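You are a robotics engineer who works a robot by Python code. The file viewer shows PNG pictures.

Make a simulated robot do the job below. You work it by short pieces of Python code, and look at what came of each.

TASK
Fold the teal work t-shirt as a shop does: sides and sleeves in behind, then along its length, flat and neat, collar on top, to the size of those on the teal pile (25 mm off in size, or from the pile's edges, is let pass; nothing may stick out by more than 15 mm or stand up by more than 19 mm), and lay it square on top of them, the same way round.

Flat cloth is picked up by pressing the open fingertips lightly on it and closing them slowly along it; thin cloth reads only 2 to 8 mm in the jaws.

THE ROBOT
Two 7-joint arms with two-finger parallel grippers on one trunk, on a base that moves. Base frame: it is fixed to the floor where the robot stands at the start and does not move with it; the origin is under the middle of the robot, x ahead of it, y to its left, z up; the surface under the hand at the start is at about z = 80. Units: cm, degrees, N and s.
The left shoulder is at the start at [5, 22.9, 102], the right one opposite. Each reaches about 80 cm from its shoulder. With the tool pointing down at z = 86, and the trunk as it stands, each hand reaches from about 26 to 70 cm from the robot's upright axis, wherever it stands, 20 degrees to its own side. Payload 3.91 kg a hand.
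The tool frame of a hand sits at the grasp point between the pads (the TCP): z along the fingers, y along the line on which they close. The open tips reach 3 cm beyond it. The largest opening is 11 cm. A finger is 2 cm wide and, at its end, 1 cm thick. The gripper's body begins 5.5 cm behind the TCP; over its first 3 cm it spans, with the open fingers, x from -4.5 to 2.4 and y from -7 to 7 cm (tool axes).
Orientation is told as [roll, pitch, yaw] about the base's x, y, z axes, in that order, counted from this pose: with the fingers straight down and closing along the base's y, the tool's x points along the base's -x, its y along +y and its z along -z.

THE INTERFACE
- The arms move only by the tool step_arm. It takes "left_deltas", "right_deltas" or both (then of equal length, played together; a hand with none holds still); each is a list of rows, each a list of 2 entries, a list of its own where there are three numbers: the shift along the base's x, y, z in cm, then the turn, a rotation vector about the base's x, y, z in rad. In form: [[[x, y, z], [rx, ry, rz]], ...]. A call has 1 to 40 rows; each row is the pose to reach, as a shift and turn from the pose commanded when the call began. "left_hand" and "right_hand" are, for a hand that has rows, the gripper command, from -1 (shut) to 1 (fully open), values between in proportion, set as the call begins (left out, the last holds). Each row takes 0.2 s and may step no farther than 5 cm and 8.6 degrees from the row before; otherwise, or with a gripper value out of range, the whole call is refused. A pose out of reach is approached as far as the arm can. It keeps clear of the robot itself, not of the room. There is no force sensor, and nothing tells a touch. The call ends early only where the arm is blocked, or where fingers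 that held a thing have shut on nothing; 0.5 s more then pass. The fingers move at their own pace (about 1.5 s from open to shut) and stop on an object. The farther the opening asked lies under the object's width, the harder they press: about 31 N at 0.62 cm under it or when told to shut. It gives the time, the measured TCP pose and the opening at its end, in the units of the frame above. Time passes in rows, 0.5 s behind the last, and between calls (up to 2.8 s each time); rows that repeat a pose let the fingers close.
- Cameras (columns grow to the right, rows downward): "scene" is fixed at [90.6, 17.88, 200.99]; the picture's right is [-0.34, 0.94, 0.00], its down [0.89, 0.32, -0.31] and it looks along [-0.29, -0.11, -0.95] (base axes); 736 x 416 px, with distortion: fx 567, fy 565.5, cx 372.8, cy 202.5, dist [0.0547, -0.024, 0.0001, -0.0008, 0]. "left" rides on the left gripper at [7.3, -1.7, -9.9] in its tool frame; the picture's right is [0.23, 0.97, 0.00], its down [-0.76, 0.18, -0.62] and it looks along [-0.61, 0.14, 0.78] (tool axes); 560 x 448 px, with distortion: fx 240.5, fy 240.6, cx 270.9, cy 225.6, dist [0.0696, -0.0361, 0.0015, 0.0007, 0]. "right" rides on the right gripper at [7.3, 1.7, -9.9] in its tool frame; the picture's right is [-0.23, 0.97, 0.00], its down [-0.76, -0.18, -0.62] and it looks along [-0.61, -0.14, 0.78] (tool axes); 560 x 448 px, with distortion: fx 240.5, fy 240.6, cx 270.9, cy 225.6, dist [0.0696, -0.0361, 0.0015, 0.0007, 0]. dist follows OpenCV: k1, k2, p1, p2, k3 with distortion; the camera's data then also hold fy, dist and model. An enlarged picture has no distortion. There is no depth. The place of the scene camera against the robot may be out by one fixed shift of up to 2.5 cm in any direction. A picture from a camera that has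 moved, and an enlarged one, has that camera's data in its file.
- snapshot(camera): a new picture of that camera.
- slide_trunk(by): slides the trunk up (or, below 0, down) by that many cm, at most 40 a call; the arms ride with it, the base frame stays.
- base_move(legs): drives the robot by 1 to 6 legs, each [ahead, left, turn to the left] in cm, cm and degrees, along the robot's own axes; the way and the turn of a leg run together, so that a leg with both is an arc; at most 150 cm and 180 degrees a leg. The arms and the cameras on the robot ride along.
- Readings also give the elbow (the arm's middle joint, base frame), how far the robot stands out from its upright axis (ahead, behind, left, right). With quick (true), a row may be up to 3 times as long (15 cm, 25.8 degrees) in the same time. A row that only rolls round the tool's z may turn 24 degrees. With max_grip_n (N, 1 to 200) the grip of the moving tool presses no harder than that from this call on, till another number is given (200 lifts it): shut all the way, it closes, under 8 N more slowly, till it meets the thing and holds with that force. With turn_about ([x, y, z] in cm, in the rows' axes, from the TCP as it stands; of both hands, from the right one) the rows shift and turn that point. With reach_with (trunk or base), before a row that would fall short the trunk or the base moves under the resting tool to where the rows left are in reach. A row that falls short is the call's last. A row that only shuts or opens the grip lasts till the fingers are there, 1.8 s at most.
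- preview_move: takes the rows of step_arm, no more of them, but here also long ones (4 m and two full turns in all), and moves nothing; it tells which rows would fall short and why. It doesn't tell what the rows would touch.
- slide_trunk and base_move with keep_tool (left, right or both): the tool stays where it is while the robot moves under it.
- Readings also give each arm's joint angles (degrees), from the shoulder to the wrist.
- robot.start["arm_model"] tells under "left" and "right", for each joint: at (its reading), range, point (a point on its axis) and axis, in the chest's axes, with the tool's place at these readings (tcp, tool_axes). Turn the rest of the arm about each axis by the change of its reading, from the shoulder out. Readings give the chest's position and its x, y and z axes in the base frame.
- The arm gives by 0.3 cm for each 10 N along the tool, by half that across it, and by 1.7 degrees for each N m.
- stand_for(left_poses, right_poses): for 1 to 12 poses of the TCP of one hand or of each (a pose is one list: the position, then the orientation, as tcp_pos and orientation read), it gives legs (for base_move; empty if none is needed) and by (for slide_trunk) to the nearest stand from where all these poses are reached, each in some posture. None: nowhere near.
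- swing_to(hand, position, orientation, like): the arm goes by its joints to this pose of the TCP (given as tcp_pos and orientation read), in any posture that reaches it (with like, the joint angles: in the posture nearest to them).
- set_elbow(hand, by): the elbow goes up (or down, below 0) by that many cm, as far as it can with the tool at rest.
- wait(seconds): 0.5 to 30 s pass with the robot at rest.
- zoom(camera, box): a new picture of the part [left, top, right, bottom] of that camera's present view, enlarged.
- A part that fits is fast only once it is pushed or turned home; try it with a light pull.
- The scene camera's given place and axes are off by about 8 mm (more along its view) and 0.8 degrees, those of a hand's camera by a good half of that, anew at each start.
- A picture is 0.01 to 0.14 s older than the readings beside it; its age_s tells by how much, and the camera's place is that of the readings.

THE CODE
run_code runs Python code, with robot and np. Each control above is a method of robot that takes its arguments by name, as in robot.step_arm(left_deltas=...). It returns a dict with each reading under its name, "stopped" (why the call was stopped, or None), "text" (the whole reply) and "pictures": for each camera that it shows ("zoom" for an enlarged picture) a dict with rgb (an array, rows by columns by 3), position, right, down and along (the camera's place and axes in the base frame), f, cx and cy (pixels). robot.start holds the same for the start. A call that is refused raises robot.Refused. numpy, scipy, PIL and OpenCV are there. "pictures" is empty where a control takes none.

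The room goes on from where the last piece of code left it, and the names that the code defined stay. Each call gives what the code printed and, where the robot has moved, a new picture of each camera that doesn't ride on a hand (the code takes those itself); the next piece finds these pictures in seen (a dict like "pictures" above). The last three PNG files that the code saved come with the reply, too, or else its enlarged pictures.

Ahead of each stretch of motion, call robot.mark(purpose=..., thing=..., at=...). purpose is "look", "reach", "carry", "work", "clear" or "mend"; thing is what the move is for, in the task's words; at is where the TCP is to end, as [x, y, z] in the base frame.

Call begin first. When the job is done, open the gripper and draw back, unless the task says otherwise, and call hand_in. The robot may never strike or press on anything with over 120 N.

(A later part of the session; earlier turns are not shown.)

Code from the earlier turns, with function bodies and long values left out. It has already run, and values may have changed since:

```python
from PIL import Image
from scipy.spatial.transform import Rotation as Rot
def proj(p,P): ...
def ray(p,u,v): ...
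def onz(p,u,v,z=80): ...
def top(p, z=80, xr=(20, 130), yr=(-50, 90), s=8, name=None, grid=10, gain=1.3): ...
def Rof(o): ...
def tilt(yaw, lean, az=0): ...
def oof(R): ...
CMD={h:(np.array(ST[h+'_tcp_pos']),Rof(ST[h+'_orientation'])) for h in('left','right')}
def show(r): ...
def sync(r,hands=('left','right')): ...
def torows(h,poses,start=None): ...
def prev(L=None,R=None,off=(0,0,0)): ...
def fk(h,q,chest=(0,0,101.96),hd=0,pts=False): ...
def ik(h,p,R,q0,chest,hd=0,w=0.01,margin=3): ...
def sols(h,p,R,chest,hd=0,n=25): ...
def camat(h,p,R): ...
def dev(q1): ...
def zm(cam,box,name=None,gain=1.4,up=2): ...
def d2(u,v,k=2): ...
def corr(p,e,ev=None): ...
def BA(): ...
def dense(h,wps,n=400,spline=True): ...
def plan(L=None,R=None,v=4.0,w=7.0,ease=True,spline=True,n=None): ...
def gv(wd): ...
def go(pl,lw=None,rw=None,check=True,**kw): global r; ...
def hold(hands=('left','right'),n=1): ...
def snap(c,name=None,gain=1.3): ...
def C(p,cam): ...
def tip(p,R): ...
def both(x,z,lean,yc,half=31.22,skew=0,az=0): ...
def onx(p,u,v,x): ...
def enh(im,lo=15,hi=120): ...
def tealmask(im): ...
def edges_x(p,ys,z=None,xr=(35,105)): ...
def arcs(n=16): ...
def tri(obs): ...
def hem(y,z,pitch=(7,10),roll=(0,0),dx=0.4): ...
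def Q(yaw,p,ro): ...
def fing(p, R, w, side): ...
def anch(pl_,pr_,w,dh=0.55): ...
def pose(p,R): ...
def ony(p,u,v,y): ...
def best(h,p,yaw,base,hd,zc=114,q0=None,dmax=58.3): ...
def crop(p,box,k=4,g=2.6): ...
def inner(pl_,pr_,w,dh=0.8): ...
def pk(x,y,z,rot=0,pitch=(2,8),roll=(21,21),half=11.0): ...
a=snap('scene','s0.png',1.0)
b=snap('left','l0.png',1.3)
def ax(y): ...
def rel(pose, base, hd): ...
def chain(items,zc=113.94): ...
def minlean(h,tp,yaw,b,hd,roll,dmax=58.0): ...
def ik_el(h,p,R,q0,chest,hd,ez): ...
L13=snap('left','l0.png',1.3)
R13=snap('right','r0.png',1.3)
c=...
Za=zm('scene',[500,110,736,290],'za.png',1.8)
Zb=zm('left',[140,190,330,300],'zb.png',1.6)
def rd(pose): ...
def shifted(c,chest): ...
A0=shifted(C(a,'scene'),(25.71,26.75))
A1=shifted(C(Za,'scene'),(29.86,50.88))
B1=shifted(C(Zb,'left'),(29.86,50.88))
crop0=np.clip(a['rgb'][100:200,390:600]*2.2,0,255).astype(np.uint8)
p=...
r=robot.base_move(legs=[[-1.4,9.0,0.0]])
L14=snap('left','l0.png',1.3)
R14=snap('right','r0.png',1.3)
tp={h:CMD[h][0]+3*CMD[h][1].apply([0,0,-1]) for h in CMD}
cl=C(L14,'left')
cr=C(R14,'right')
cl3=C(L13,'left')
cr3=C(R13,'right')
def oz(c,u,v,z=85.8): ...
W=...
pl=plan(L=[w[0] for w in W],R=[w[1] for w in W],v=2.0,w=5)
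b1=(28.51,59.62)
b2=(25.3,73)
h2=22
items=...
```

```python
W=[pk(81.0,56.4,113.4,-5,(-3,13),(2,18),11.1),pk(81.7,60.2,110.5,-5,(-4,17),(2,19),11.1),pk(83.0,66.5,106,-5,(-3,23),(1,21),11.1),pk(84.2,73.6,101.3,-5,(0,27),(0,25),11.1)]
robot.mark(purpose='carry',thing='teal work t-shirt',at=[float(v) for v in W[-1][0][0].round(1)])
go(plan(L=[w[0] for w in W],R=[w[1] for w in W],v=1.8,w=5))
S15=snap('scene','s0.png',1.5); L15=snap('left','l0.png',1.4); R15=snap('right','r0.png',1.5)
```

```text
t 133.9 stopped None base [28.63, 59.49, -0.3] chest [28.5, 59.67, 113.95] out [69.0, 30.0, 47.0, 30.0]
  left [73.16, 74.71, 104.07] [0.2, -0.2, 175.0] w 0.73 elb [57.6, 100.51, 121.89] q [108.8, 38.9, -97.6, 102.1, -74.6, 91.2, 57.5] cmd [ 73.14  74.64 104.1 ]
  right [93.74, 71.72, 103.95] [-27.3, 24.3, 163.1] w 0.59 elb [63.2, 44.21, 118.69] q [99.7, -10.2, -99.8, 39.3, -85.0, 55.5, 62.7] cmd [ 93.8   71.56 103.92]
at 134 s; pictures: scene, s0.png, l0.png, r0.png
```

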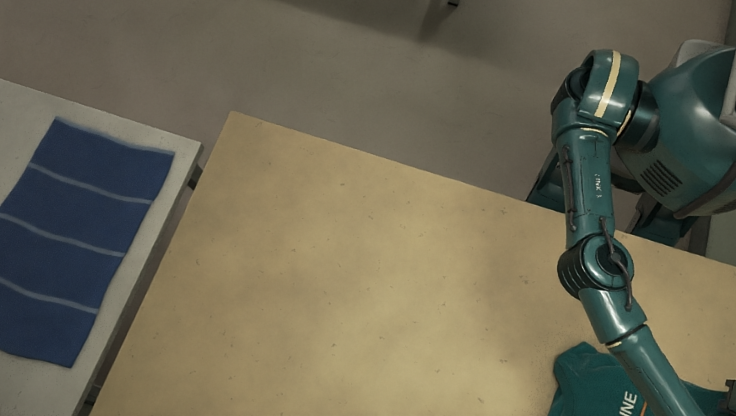

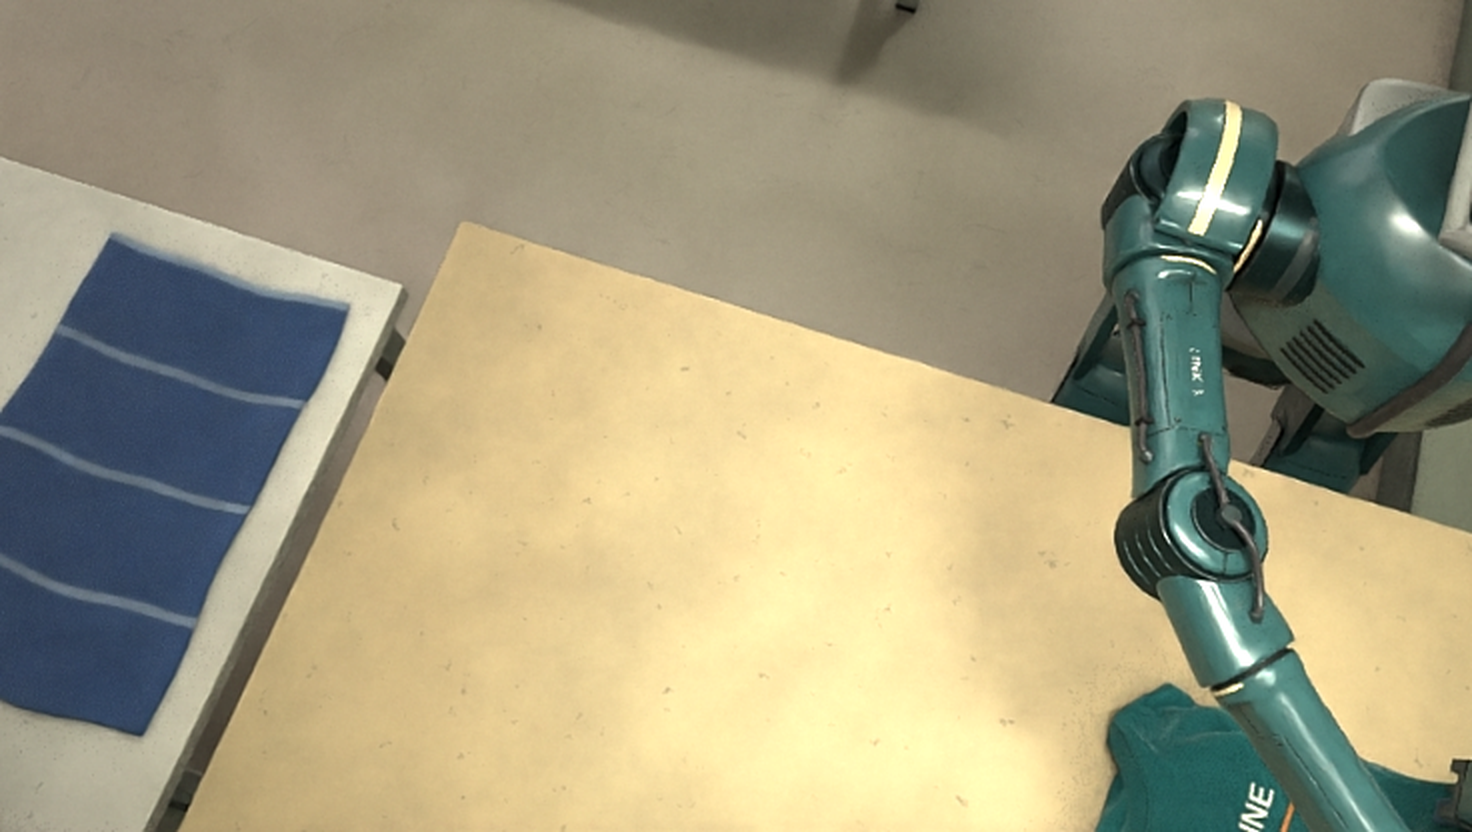

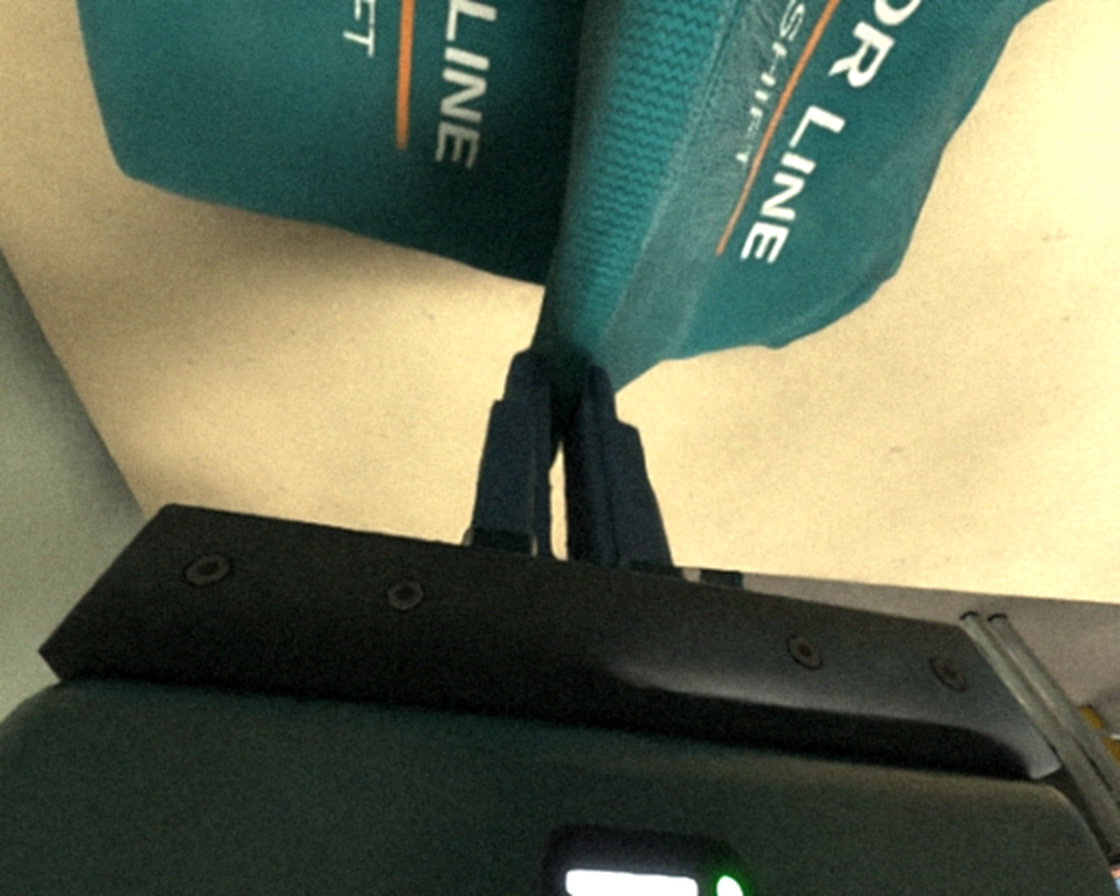

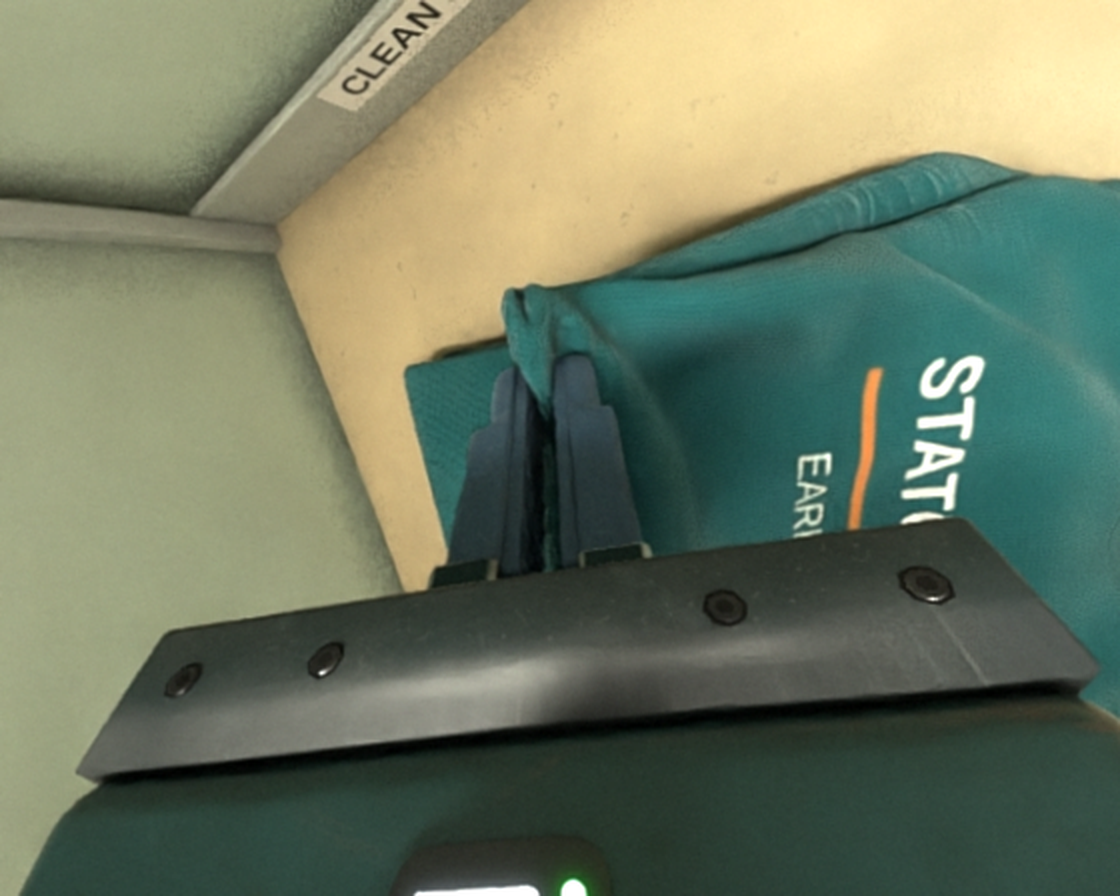

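```python
Za=zm('scene',[530,320,700,416],'za.png',1.9)
Zb=zm('left',[260,0,560,240],'zb.png',1.7)
Zc=zm('right',[260,0,560,240],'zc.png',1.6)
cl=C(L15,'left'); cr=C(R15,'right'); cs=C(S15,'scene')
print('far hem edge',[oz(cr,u,v,z) for u,v,z in((940,152,86.5),(800,195,87.5),(1020,172,83))],'far collar edge',[oz(cr,u,v,z) for u,v,z in((860,230,88),(960,200,86.5),(1100,180,82))])
print('near: ',tri([(cl,(893,277)),(cs,(1169,683))]),tri([(cl,(778,348)),(cs,(1200,704))]))
```

```text
far hem edge [array([99.7, 61.3, 86.5]), array([100. ,  66.2,  87.5]), array([98.2, 58.2, 83. ])] far collar edge [array([97.6, 64.3, 88. ]), array([97.6, 60.9, 86.5]), array([96.9, 55.5, 82. ])]
near:  (array([70.52, 55.08, 86.37]), [2.95, 2.95]) (array([68.19, 59.07, 85.38]), [0.03, 0.03])
at 134 s; pictures: za.png, zb.png, zc.png
```

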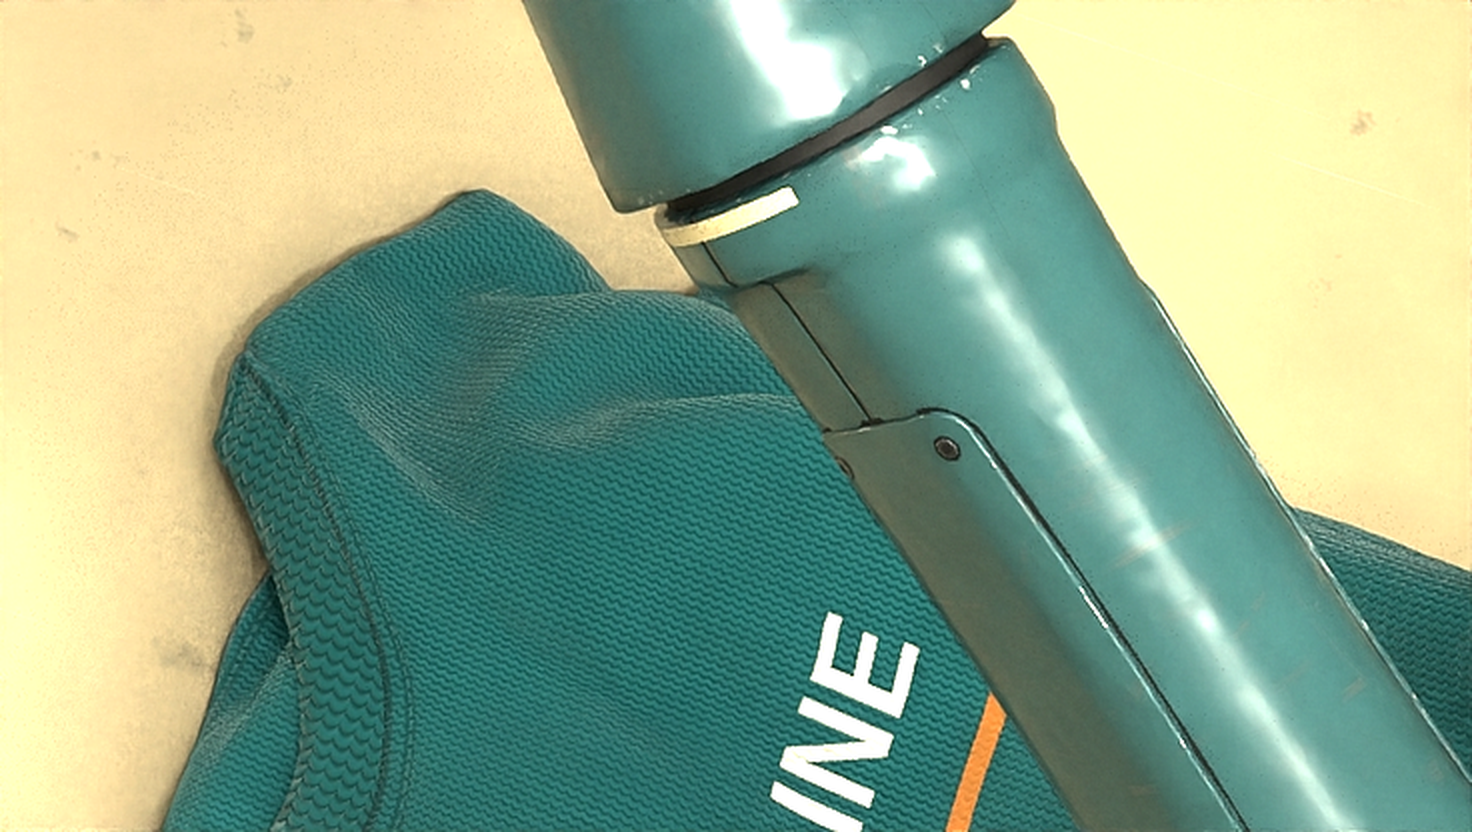

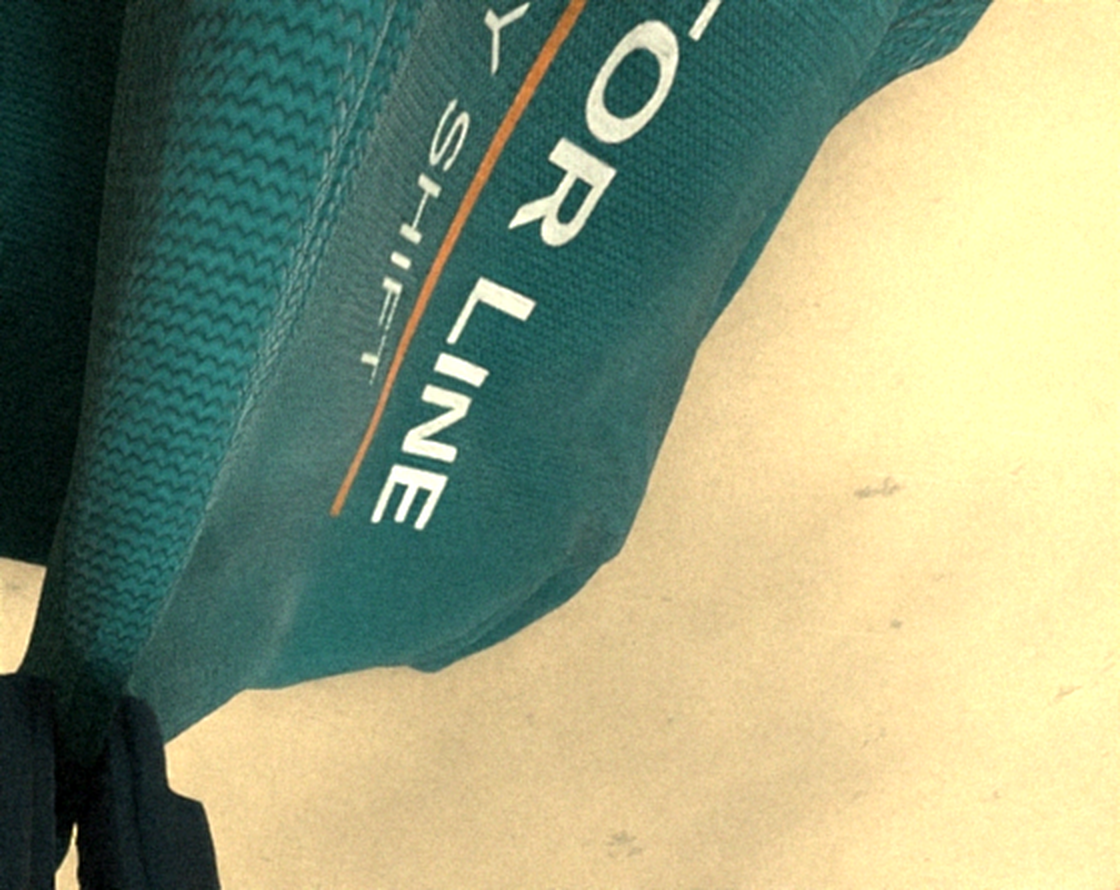

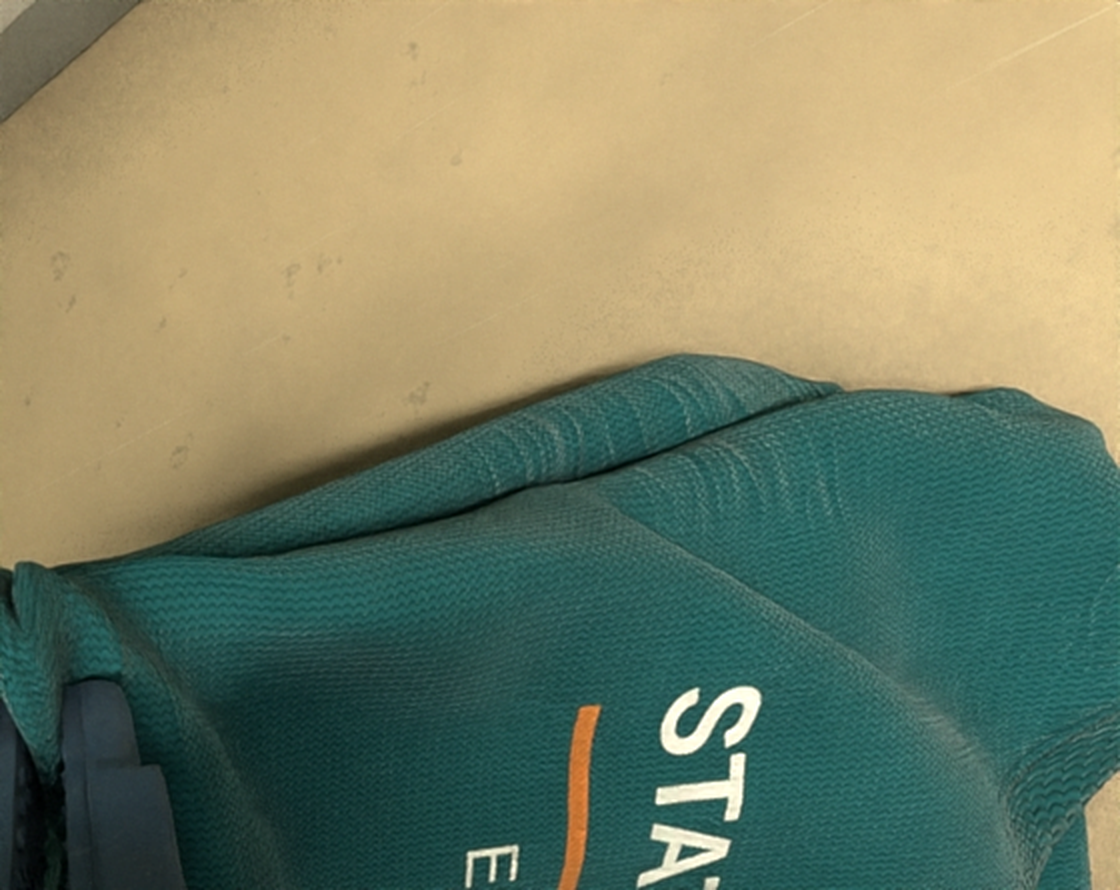

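```python
def relp(pose,base,hd):
    c0=np.array(r['chest position'][:2]); Z=Rot.from_euler('z',r['robot x, y, heading'][2]-hd,degrees=True)
    p,R=pose; return (Z.apply(np.array(p)-[base[0],base[1],0])+[c0[0],c0[1],0],Z*R)
b1=np.array([28.5,59.67]); M=(CMD['left'],CMD['right'])
for b2,h2 in(((24.7,72.5),22),((24.7,72),21),((24.3,72),23)):
  for endp in(((2,26),(10,17)),((2,28),(10,12))):
    items=[(M,b1*(1-f)+np.array(b2)*f,-0.3+(h2+0.3)*f) for f in(.25,.5,.75,1)]+[(pk(ax(83),83,94.5,-5,(0,26),(6,20),11.1),b2,h2),(pk(ax(92),92,88.2,-5,*endp,11.1),b2,h2),(pk(ax(94.5),94.5,88.8,-5,*endp,11.1),b2,h2)]
    print(b2,h2,endp,prev([relp(w[0],b,hd) for w,b,hd in items],[relp(w[1],b,hd) for w,b,hd in items]))
  chain(items[1:2]+items[3:])
```

```text
(24.7, 72.5) 22 ((2, 26), (10, 17)) every row is in reach
(24.7, 72.5) 22 ((2, 28), (10, 12)) every row is in reach
b [26.6 66.1]  10.8 | l [ 73.  75. 104.] e 0.0 0.0 q [106  11 -96  81 -74  90  53] elb [ 56.  99. 122.] | r [ 94.  72. 104.] e 0.0 0.0 q [ 104   20 -104   66  -90   53   72] elb [ 66.  42. 120.] 
b [24.7 72.5]  22.0 | l [ 73.  75. 104.] e 0.0 0.0 q [105 -19 -94  49 -74  93  41] elb [ 51.  95. 121.] | r [ 94.  72. 104.] e 0.0 0.0 q [ 108   47 -107   82  -93   54   72] elb [ 66.  42. 120.] 
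b [24.7 72.5]  22.0 | l [74. 84. 97.] e 0.0 0.0 q [ 100   -7 -102   61  -80   88   40] elb [ 51. 101. 119.] | r [94. 81. 97.] e 0.0 0.0 q [ 100   28 -109   68  -95   53   77] elb [ 69.  52. 118.] 
b [24.7 72.5]  22.0 | l [74. 93. 91.] e 0.0 0.0 q [  96    2 -108   67  -87   80   37] elb [ 50. 107. 116.] | r [95. 91. 91.] e 0.0 0.0 q [  89    2 -110   34  -95   55   69] elb [ 66.  66. 113.] 
b [24.7 72.5]  22.0 | l [75. 95. 92.] e 0.0 0.0 q [  96    5 -108   67  -87   80   34] elb [ 49. 108. 117.] | r [95. 93. 92.] e 0.1 0.1 q [  86   -9 -107   13  -92   56   58] elb [ 63.  71. 111.] 
(24.7, 72) 21 ((2, 26), (10, 17)) every row is in reach
(24.7, 72) 21 ((2, 28), (10, 12)) right hand would fall short: row 7 (row 7: the arm is stretched; short by 1.1 cm and 0.0 degrees; no clear posture reaches the last pose from here; it does with the base 10.0 cm ahead and 0.0 to the left; it does with the tool turned by [7.0, -29.0, 5.0] degrees about the base axes; with reach_with the robot looks for a place from which the rows are in reach)
b [26.6 65.8]  10.3 | l [ 73.  75. 104.] e 0.0 0.0 q [106  12 -96  81 -74  90  53] elb [ 56.  99. 122.] | r [ 94.  72. 104.] e 0.0 0.0 q [ 103   18 -104   65  -89   53   72] elb [ 66.  42. 120.] 
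b [24.7 72. ]  21.0 | l [ 73.  75. 104.] e 0.0 0.0 q [105 -16 -94  52 -74  92  42] elb [ 51.  95. 121.] | r [ 94.  72. 104.] e 0.0 0.0 q [ 107   44 -107   81  -92   54   72] elb [ 66.  42. 120.] 
b [24.7 72. ]  21.0 | l [74. 84. 97.] e 0.0 0.0 q [ 100   -5 -102   63  -80   88   41] elb [ 51. 102. 119.] | r [94. 81. 97.] e 0.0 0.0 q [  99   25 -109   65  -95   53   76] elb [ 68.  52. 118.] 
b [24.7 72. ]  21.0 | l [74. 93. 91.] e 0.0 0.0 q [  96    4 -108   68  -87   80   37] elb [ 50. 107. 117.] | r [95. 91. 91.] e 0.1 0.1 q [  88   -2 -109   27  -94   55   65] elb [ 65.  66. 112.] 
b [24.7 72. ]  21.0 | l [75. 95. 92.] e 0.0 0.0 q [  97    7 -108   69  -87   80   34] elb [ 49. 108. 117.] | r [95. 93. 92.] e 0.6 0.6 q [  85  -13 -106    9  -91   56   56] elb [ 62.  71. 111.] 
(24.3, 72) 23 ((2, 26), (10, 17)) every row is in reach
(24.3, 72) 23 ((2, 28), (10, 12)) every row is in reach
b [26.4 65.8]  11.3 | l [ 73.  75. 104.] e 0.0 0.0 q [106  11 -96  80 -74  90  52] elb [ 55.  99. 122.] | r [ 94.  72. 104.] e 0.0 0.0 q [ 104   20 -104   66  -90   53   72] elb [ 66.  42. 120.] 
b [24.3 72. ]  23.0 | l [ 73.  75. 104.] e 0.2 0.2 q [104 -20 -92  47 -76  94  40] elb [ 50.  94. 121.] | r [ 94.  72. 104.] e 0.0 0.0 q [ 108   47 -107   82  -93   54   72] elb [ 66.  42. 120.] 
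b [24.3 72. ]  23.0 | l [74. 84. 97.] e 0.0 0.0 q [ 98  -9 -99  58 -82  89  38] elb [ 50. 101. 118.] | r [94. 81. 97.] e 0.0 0.0 q [ 100   28 -109   67  -95   53   76] elb [ 69.  52. 118.] 
b [24.3 72. ]  23.0 | l [74. 93. 91.] e 0.0 0.0 q [  94    1 -106   64  -89   82   35] elb [ 49. 106. 116.] | r [95. 91. 91.] e 0.0 0.1 q [  89    2 -110   32  -94   55   68] elb [ 66.  66. 113.] 
b [24.3 72. ]  23.0 | l [75. 95. 92.] e 0.0 0.0 q [  95    4 -106   64  -89   82   32] elb [ 48. 107. 116.] | r [95. 93. 92.] e 0.2 0.3 q [  86  -10 -106   11  -91   56   57] elb [ 63.  71. 111.]
at 134 s; pictures: scene
```

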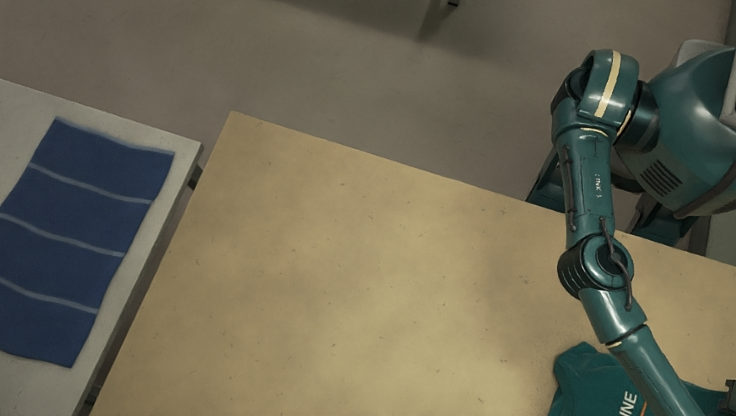

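```python
def leg(b2,h2):
    c0=np.array(r['chest position'][:2]); h0=r['robot x, y, heading'][2]; th=np.radians(h2-h0)
    d=Rot.from_euler('z',-(h0+h2)/2,degrees=True).apply([*(np.array(b2)-c0),0])[:2]/np.sinc(th/2/np.pi)
    return [float(round(d[0],2)),float(round(d[1],2)),float(round(h2-h0,2))]
lg=leg((24.6,72.6),22.3); print(lg)
keep=dict(CMD)
r=robot.base_move(legs=[lg],keep_tool='both'); sync(r); show(r)
if r['stopped']: print(r['text'])
S16=snap('scene','s0.png',1.5); L16=snap('left','l0.png',1.4); R16=snap('right','r0.png',1.5)
```

```text
[-1.37, 13.52, 22.6]
t 137.8 stopped None base [24.78, 72.48, 22.3] chest [24.57, 72.63, 114.02] out [66.0, 30.0, 30.0, 52.0]
  left [73.15, 74.65, 104.11] [-0.2, 0.0, 175.2] w 0.73 elb [50.69, 94.52, 121.11] q [104.8, -20.3, -94.0, 47.4, -73.7, 92.7, 40.4] cmd [ 73.15  74.65 104.11]
  right [93.74, 71.51, 103.97] [-27.7, 24.2, 162.7] w 0.59 elb [65.89, 41.61, 120.5] q [108.5, 47.5, -108.6, 82.9, -92.2, 53.5, 72.0] cmd [ 93.74  71.51 103.97]
at 138 s; pictures: scene, s0.png, l0.png, r0.png
```

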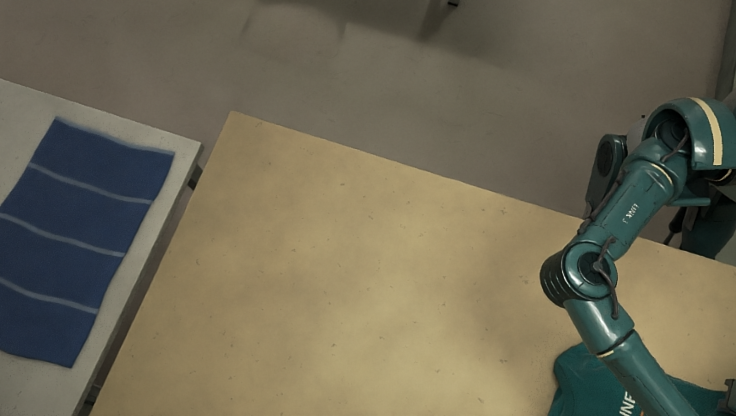

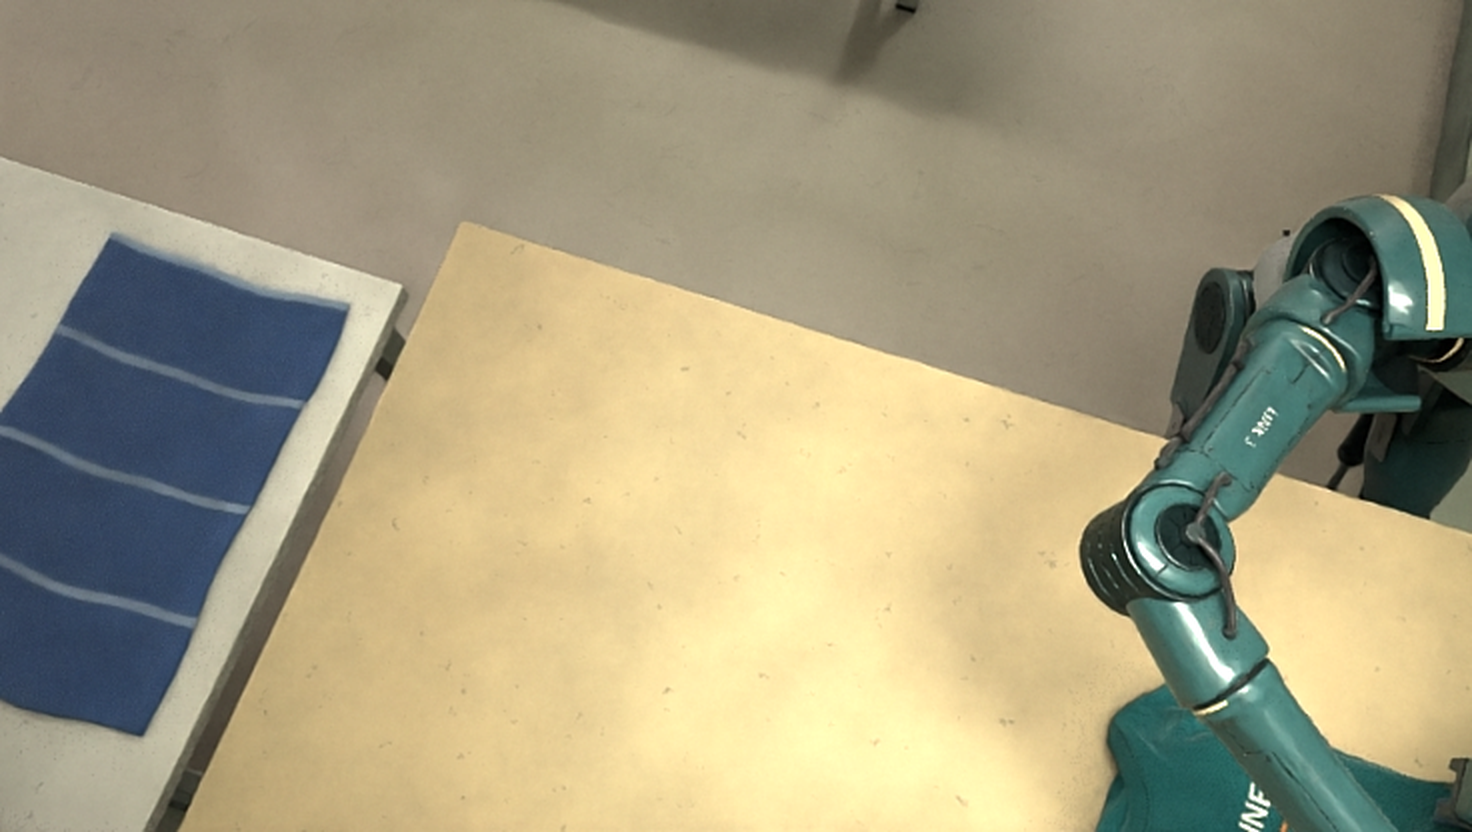

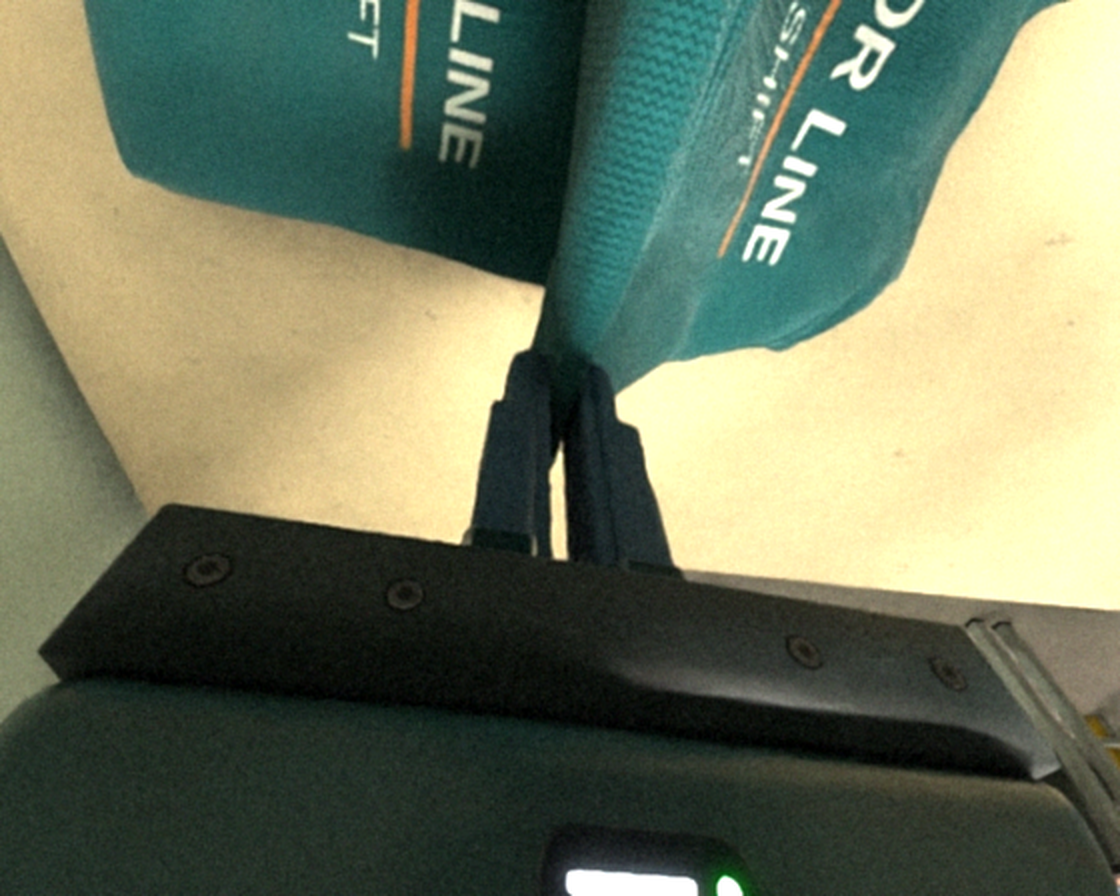

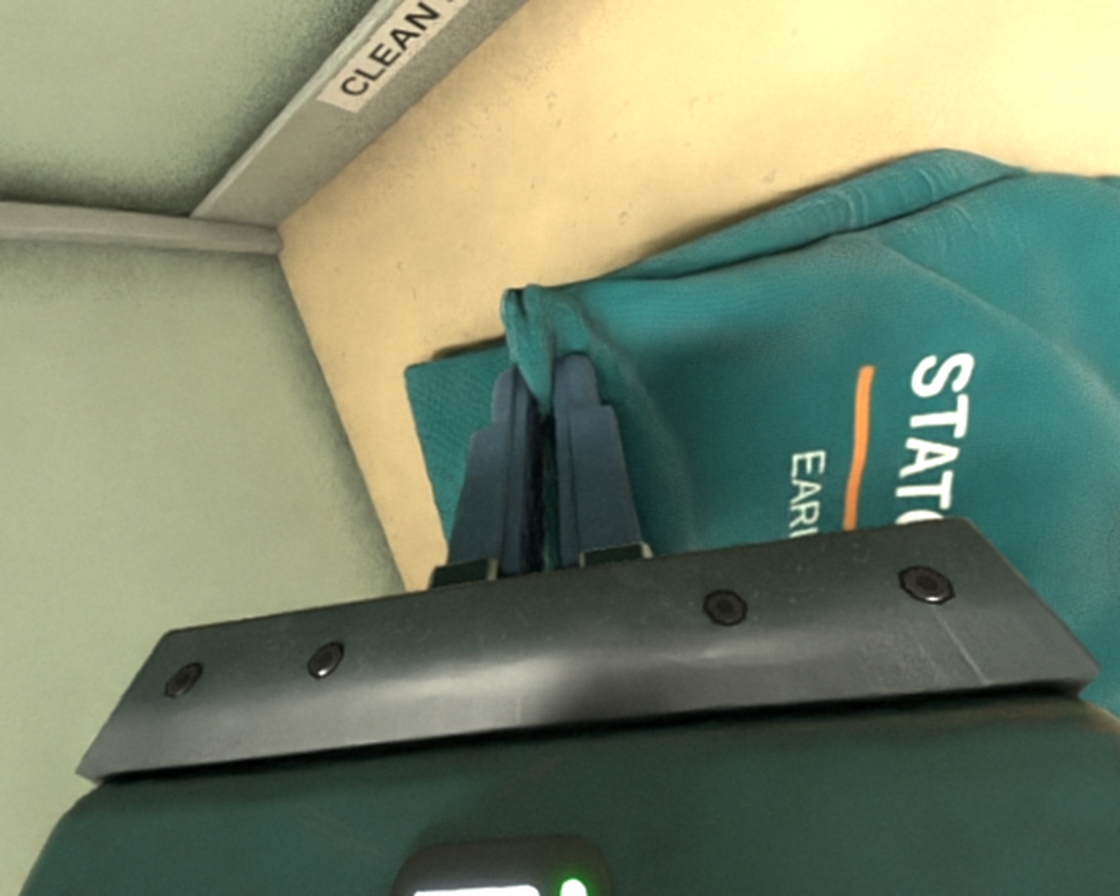

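```python
W=[pk(ax(78.5)-0.1,78.5,97.8,-5,(0,22),(4,16),11.1),pk(ax(84.5)-0.2,84.5,93.4,-5,(0,21),(9,10),11.1)]
chain([(w,(24.57,72.63),22.3) for w in W])
robot.mark(purpose='carry',thing='teal work t-shirt',at=[float(v) for v in W[-1][0][0].round(1)])
go(plan(L=[w[0] for w in W],R=[w[1] for w in W],v=1.6,w=5))
S17=snap('scene',None); L17=snap('left','l0.png',1.4); R17=snap('right','r0.png',1.5); Za=zm('scene',[530,320,700,416],'za.png',1.9)
```

```text
b [24.6 72.6]  22.3 | l [ 73.  79. 101.] e 0.0 0.0 q [103 -14 -98  56 -77  90  41] elb [ 51.  98. 120.] | r [ 94.  77. 101.] e 0.0 0.0 q [ 104   33 -109   69  -88   60   68] elb [ 68.  49. 120.] 
b [24.6 72.6]  22.3 | l [74. 85. 96.] e 0.0 0.0 q [ 100   -8 -104   61  -81   88   40] elb [ 51. 102. 119.] | r [95. 83. 96.] e 0.0 0.0 q [  98   18 -110   52  -87   63   65] elb [ 68.  58. 118.] 
t 140.4 stopped None base [24.77, 72.49, 22.3] chest [24.57, 72.67, 114.02] out [72.0, 30.0, 30.0, 38.0]
  left [73.55, 85.13, 96.08] [-8.6, 0.2, 175.2] w 0.73 elb [50.6, 101.81, 118.61] q [99.5, -7.5, -103.4, 61.5, -81.4, 87.3, 40.3] cmd [73.57 85.07 96.16]
  right [94.59, 83.1, 96.31] [-10.7, 20.8, 171.1] w 0.59 elb [68.49, 57.59, 117.58] q [98.1, 17.9, -109.5, 52.2, -88.1, 62.9, 65.6] cmd [94.61 83.07 96.36]
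at 141 s; pictures: scene, l0.png, r0.png, za.png
```

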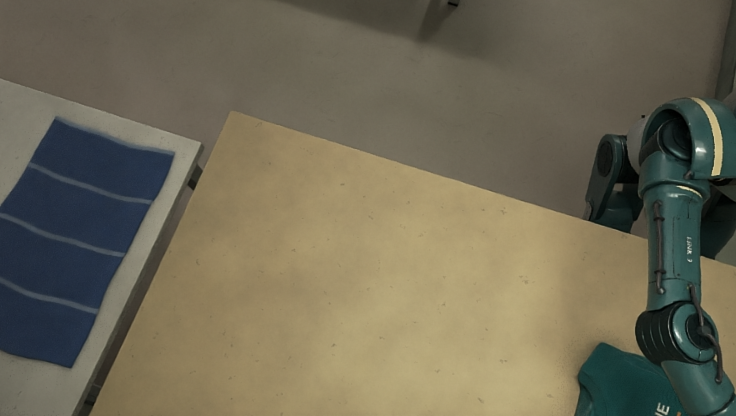

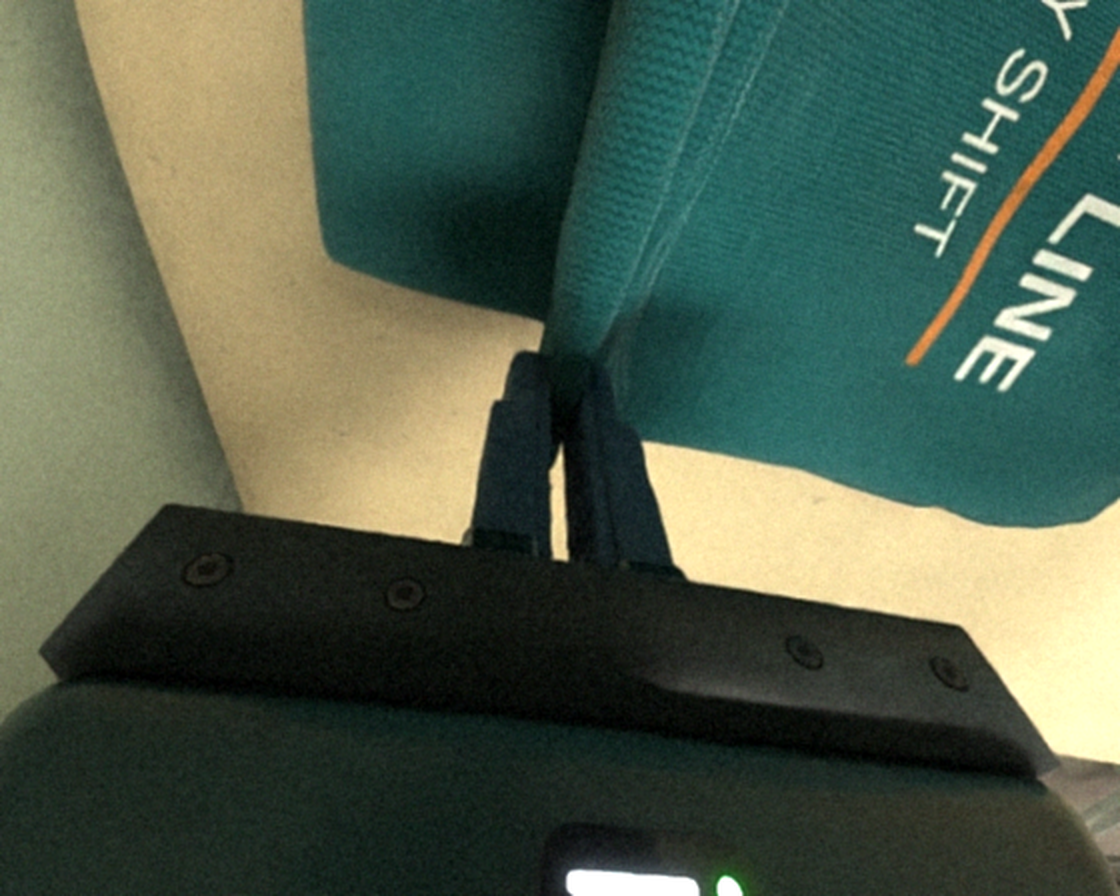

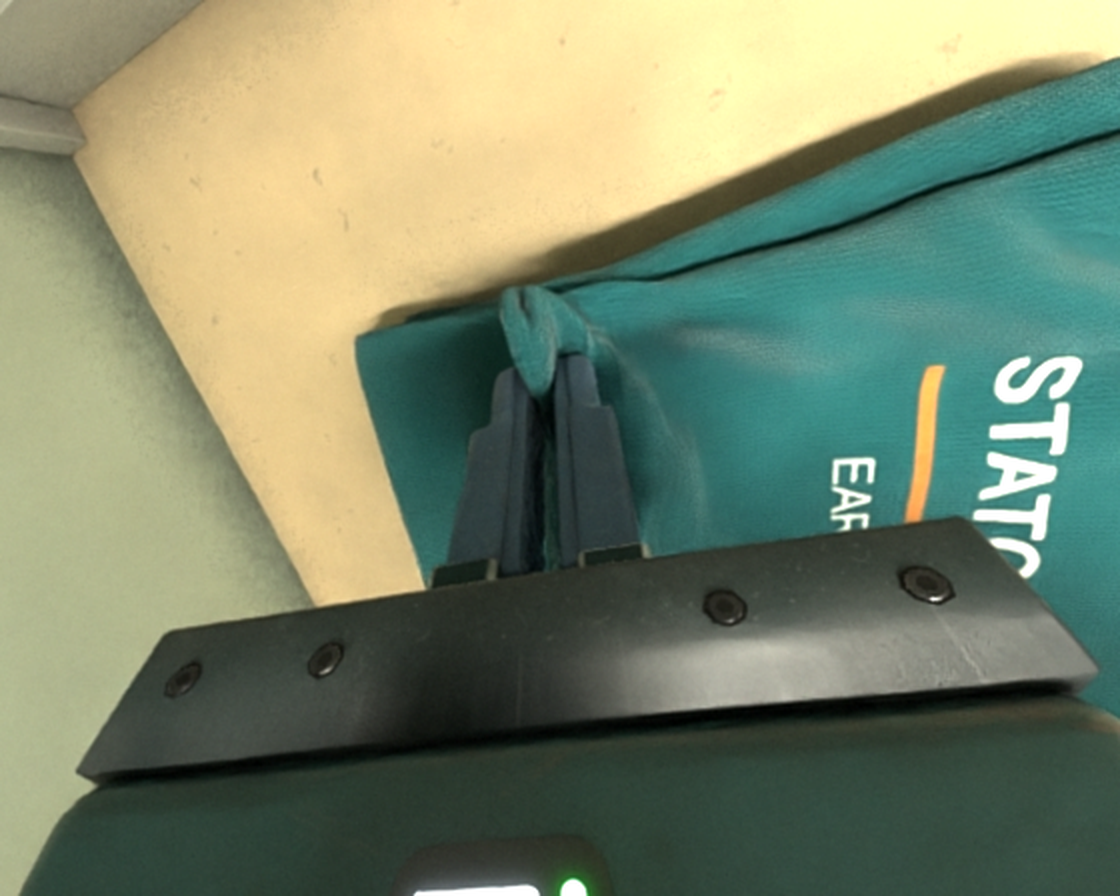

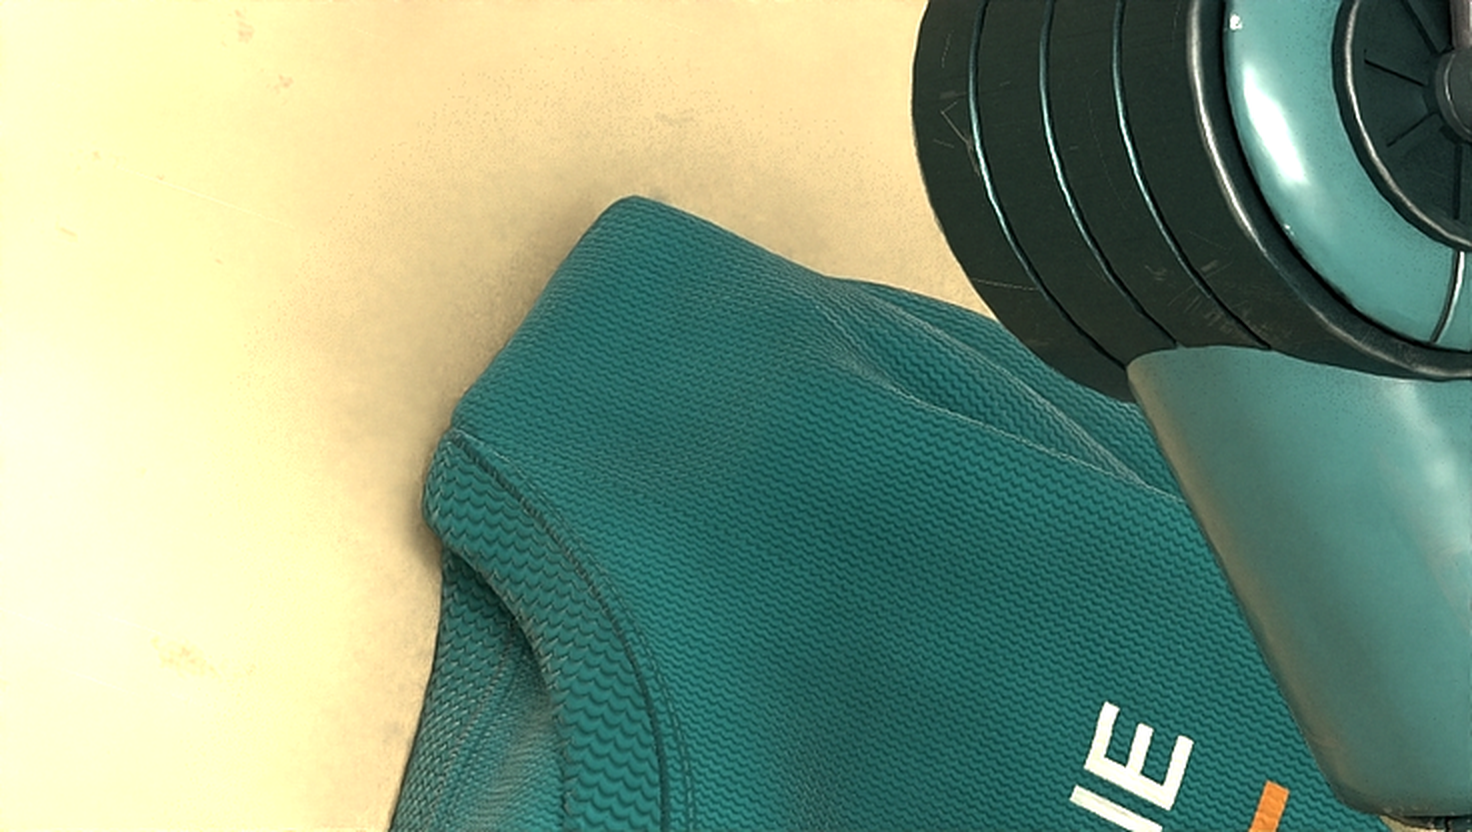

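```python
cl=C(L17,'left'); cr=C(R17,'right'); cz=C(Za,'scene')
print('line near end',tri([(cl,(913,363)),(cz,(1278,784))]),'E corner',tri([(cl,(1010,392)),(cz,(1105,703))]))
for z in(87.3,88,89):
    print(z,'line far end',oz(cr,935,366,z),'far top edge',[oz(cr,u,v,z) for u,v in((760,250),(900,205),(1110,135))],'far hem',[oz(cr,u,v,z-1) for u,v in((760,195),(900,135),(1110,60))])
    print('   near edge',[oz(cl,u,v,z) for u,v in((660,443),(800,468),(920,505),(1020,527))])
for z in(83,85,86.5): print(z,'scene corner',oz(cz,630,196,z),'neck',oz(cz,424,510,z),'edge',oz(cz,830,277,z),oz(cz,990,315,z))
print('pile near fold',oz(cl,328,256),'edge',oz(cl,540,321),oz(cl,303,5),'far fold',oz(cr,357,339),oz(cr,420,585),oz(cr,495,305))
print('pile line',oz(C(R14,'right'),403,273),oz(C(R14,'right'),456,425),oz(C(L15,'left'),402,148))
i1=top(cl,88,(62,104),(52,102),20,grid=5,gain=1.5); i2=top(cr,88,(62,104),(52,102),20,grid=5,gain=1.4)
Image.fromarray(np.hstack([i1,i2])).save('t.png')
```

```text
line near end (array([74.4 , 73.77, 89.1 ]), [0.17, 0.17]) E corner (array([74.  , 70.05, 88.82]), [0.13, 0.13])
87.3 line far end [91.9 71.8 87.3] far top edge [array([97.5, 76.6, 87.3]), array([97.5, 72.4, 87.3]), array([97.7, 66.8, 87.3])] far hem [array([99.3, 76.2, 86.3]), array([99.6, 71.9, 86.3]), array([99.9, 65.9, 86.3])]
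   near edge [array([68. , 80.4, 87.3]), array([68.3, 74.1, 87.3]), array([67.6, 68.5, 87.3]), array([67.6, 64. , 87.3])]
88 line far end [92.1 72.1 88. ] far top edge [array([97.5, 76.7, 88. ]), array([97.5, 72.6, 88. ]), array([97.7, 67.3, 88. ])] far hem [array([99.3, 76.3, 87. ]), array([99.5, 72.1, 87. ]), array([99.8, 66.4, 87. ])]
   near edge [array([68.5, 80.6, 88. ]), array([68.7, 74.5, 88. ]), array([68.1, 69.1, 88. ]), array([68.1, 64.8, 88. ])]
89 line far end [92.4 72.5 89. ] far top edge [array([97.5, 76.8, 89. ]), array([97.5, 73. , 89. ]), array([97.7, 67.9, 89. ])] far hem [array([99.2, 76.4, 88. ]), array([99.5, 72.5, 88. ]), array([99.7, 67. , 88. ])]
   near edge [array([69.2, 80.8, 89. ]), array([69.4, 75.1, 89. ]), array([68.8, 69.9, 89. ]), array([68.8, 65.9, 89. ])]
83 scene corner [65.8 59.8 83. ] neck [74.4 57.  83. ] edge [65.9 64.7 83. ] [65.5 68.4 83. ]
85 scene corner [66.2 59.1 85. ] neck [74.7 56.4 85. ] edge [66.3 63.9 85. ] [65.9 67.6 85. ]
86.5 scene corner [66.5 58.6 86.5] neck [74.8 55.9 86.5] edge [66.6 63.3 86.5] [66.2 66.9 86.5]
pile near fold [72.9 96.5 85.8] edge [72.1 87.  85.8] [81.  96.4 85.8] far fold [99.3 95.1 85.8] [85.  97.5 85.8] [98.8 87.4 85.8]
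pile line [93.6 81.8 85.8] [76.3 83.4 85.8] [75.8 82.5 85.8]
at 141 s; pictures: t.png
```

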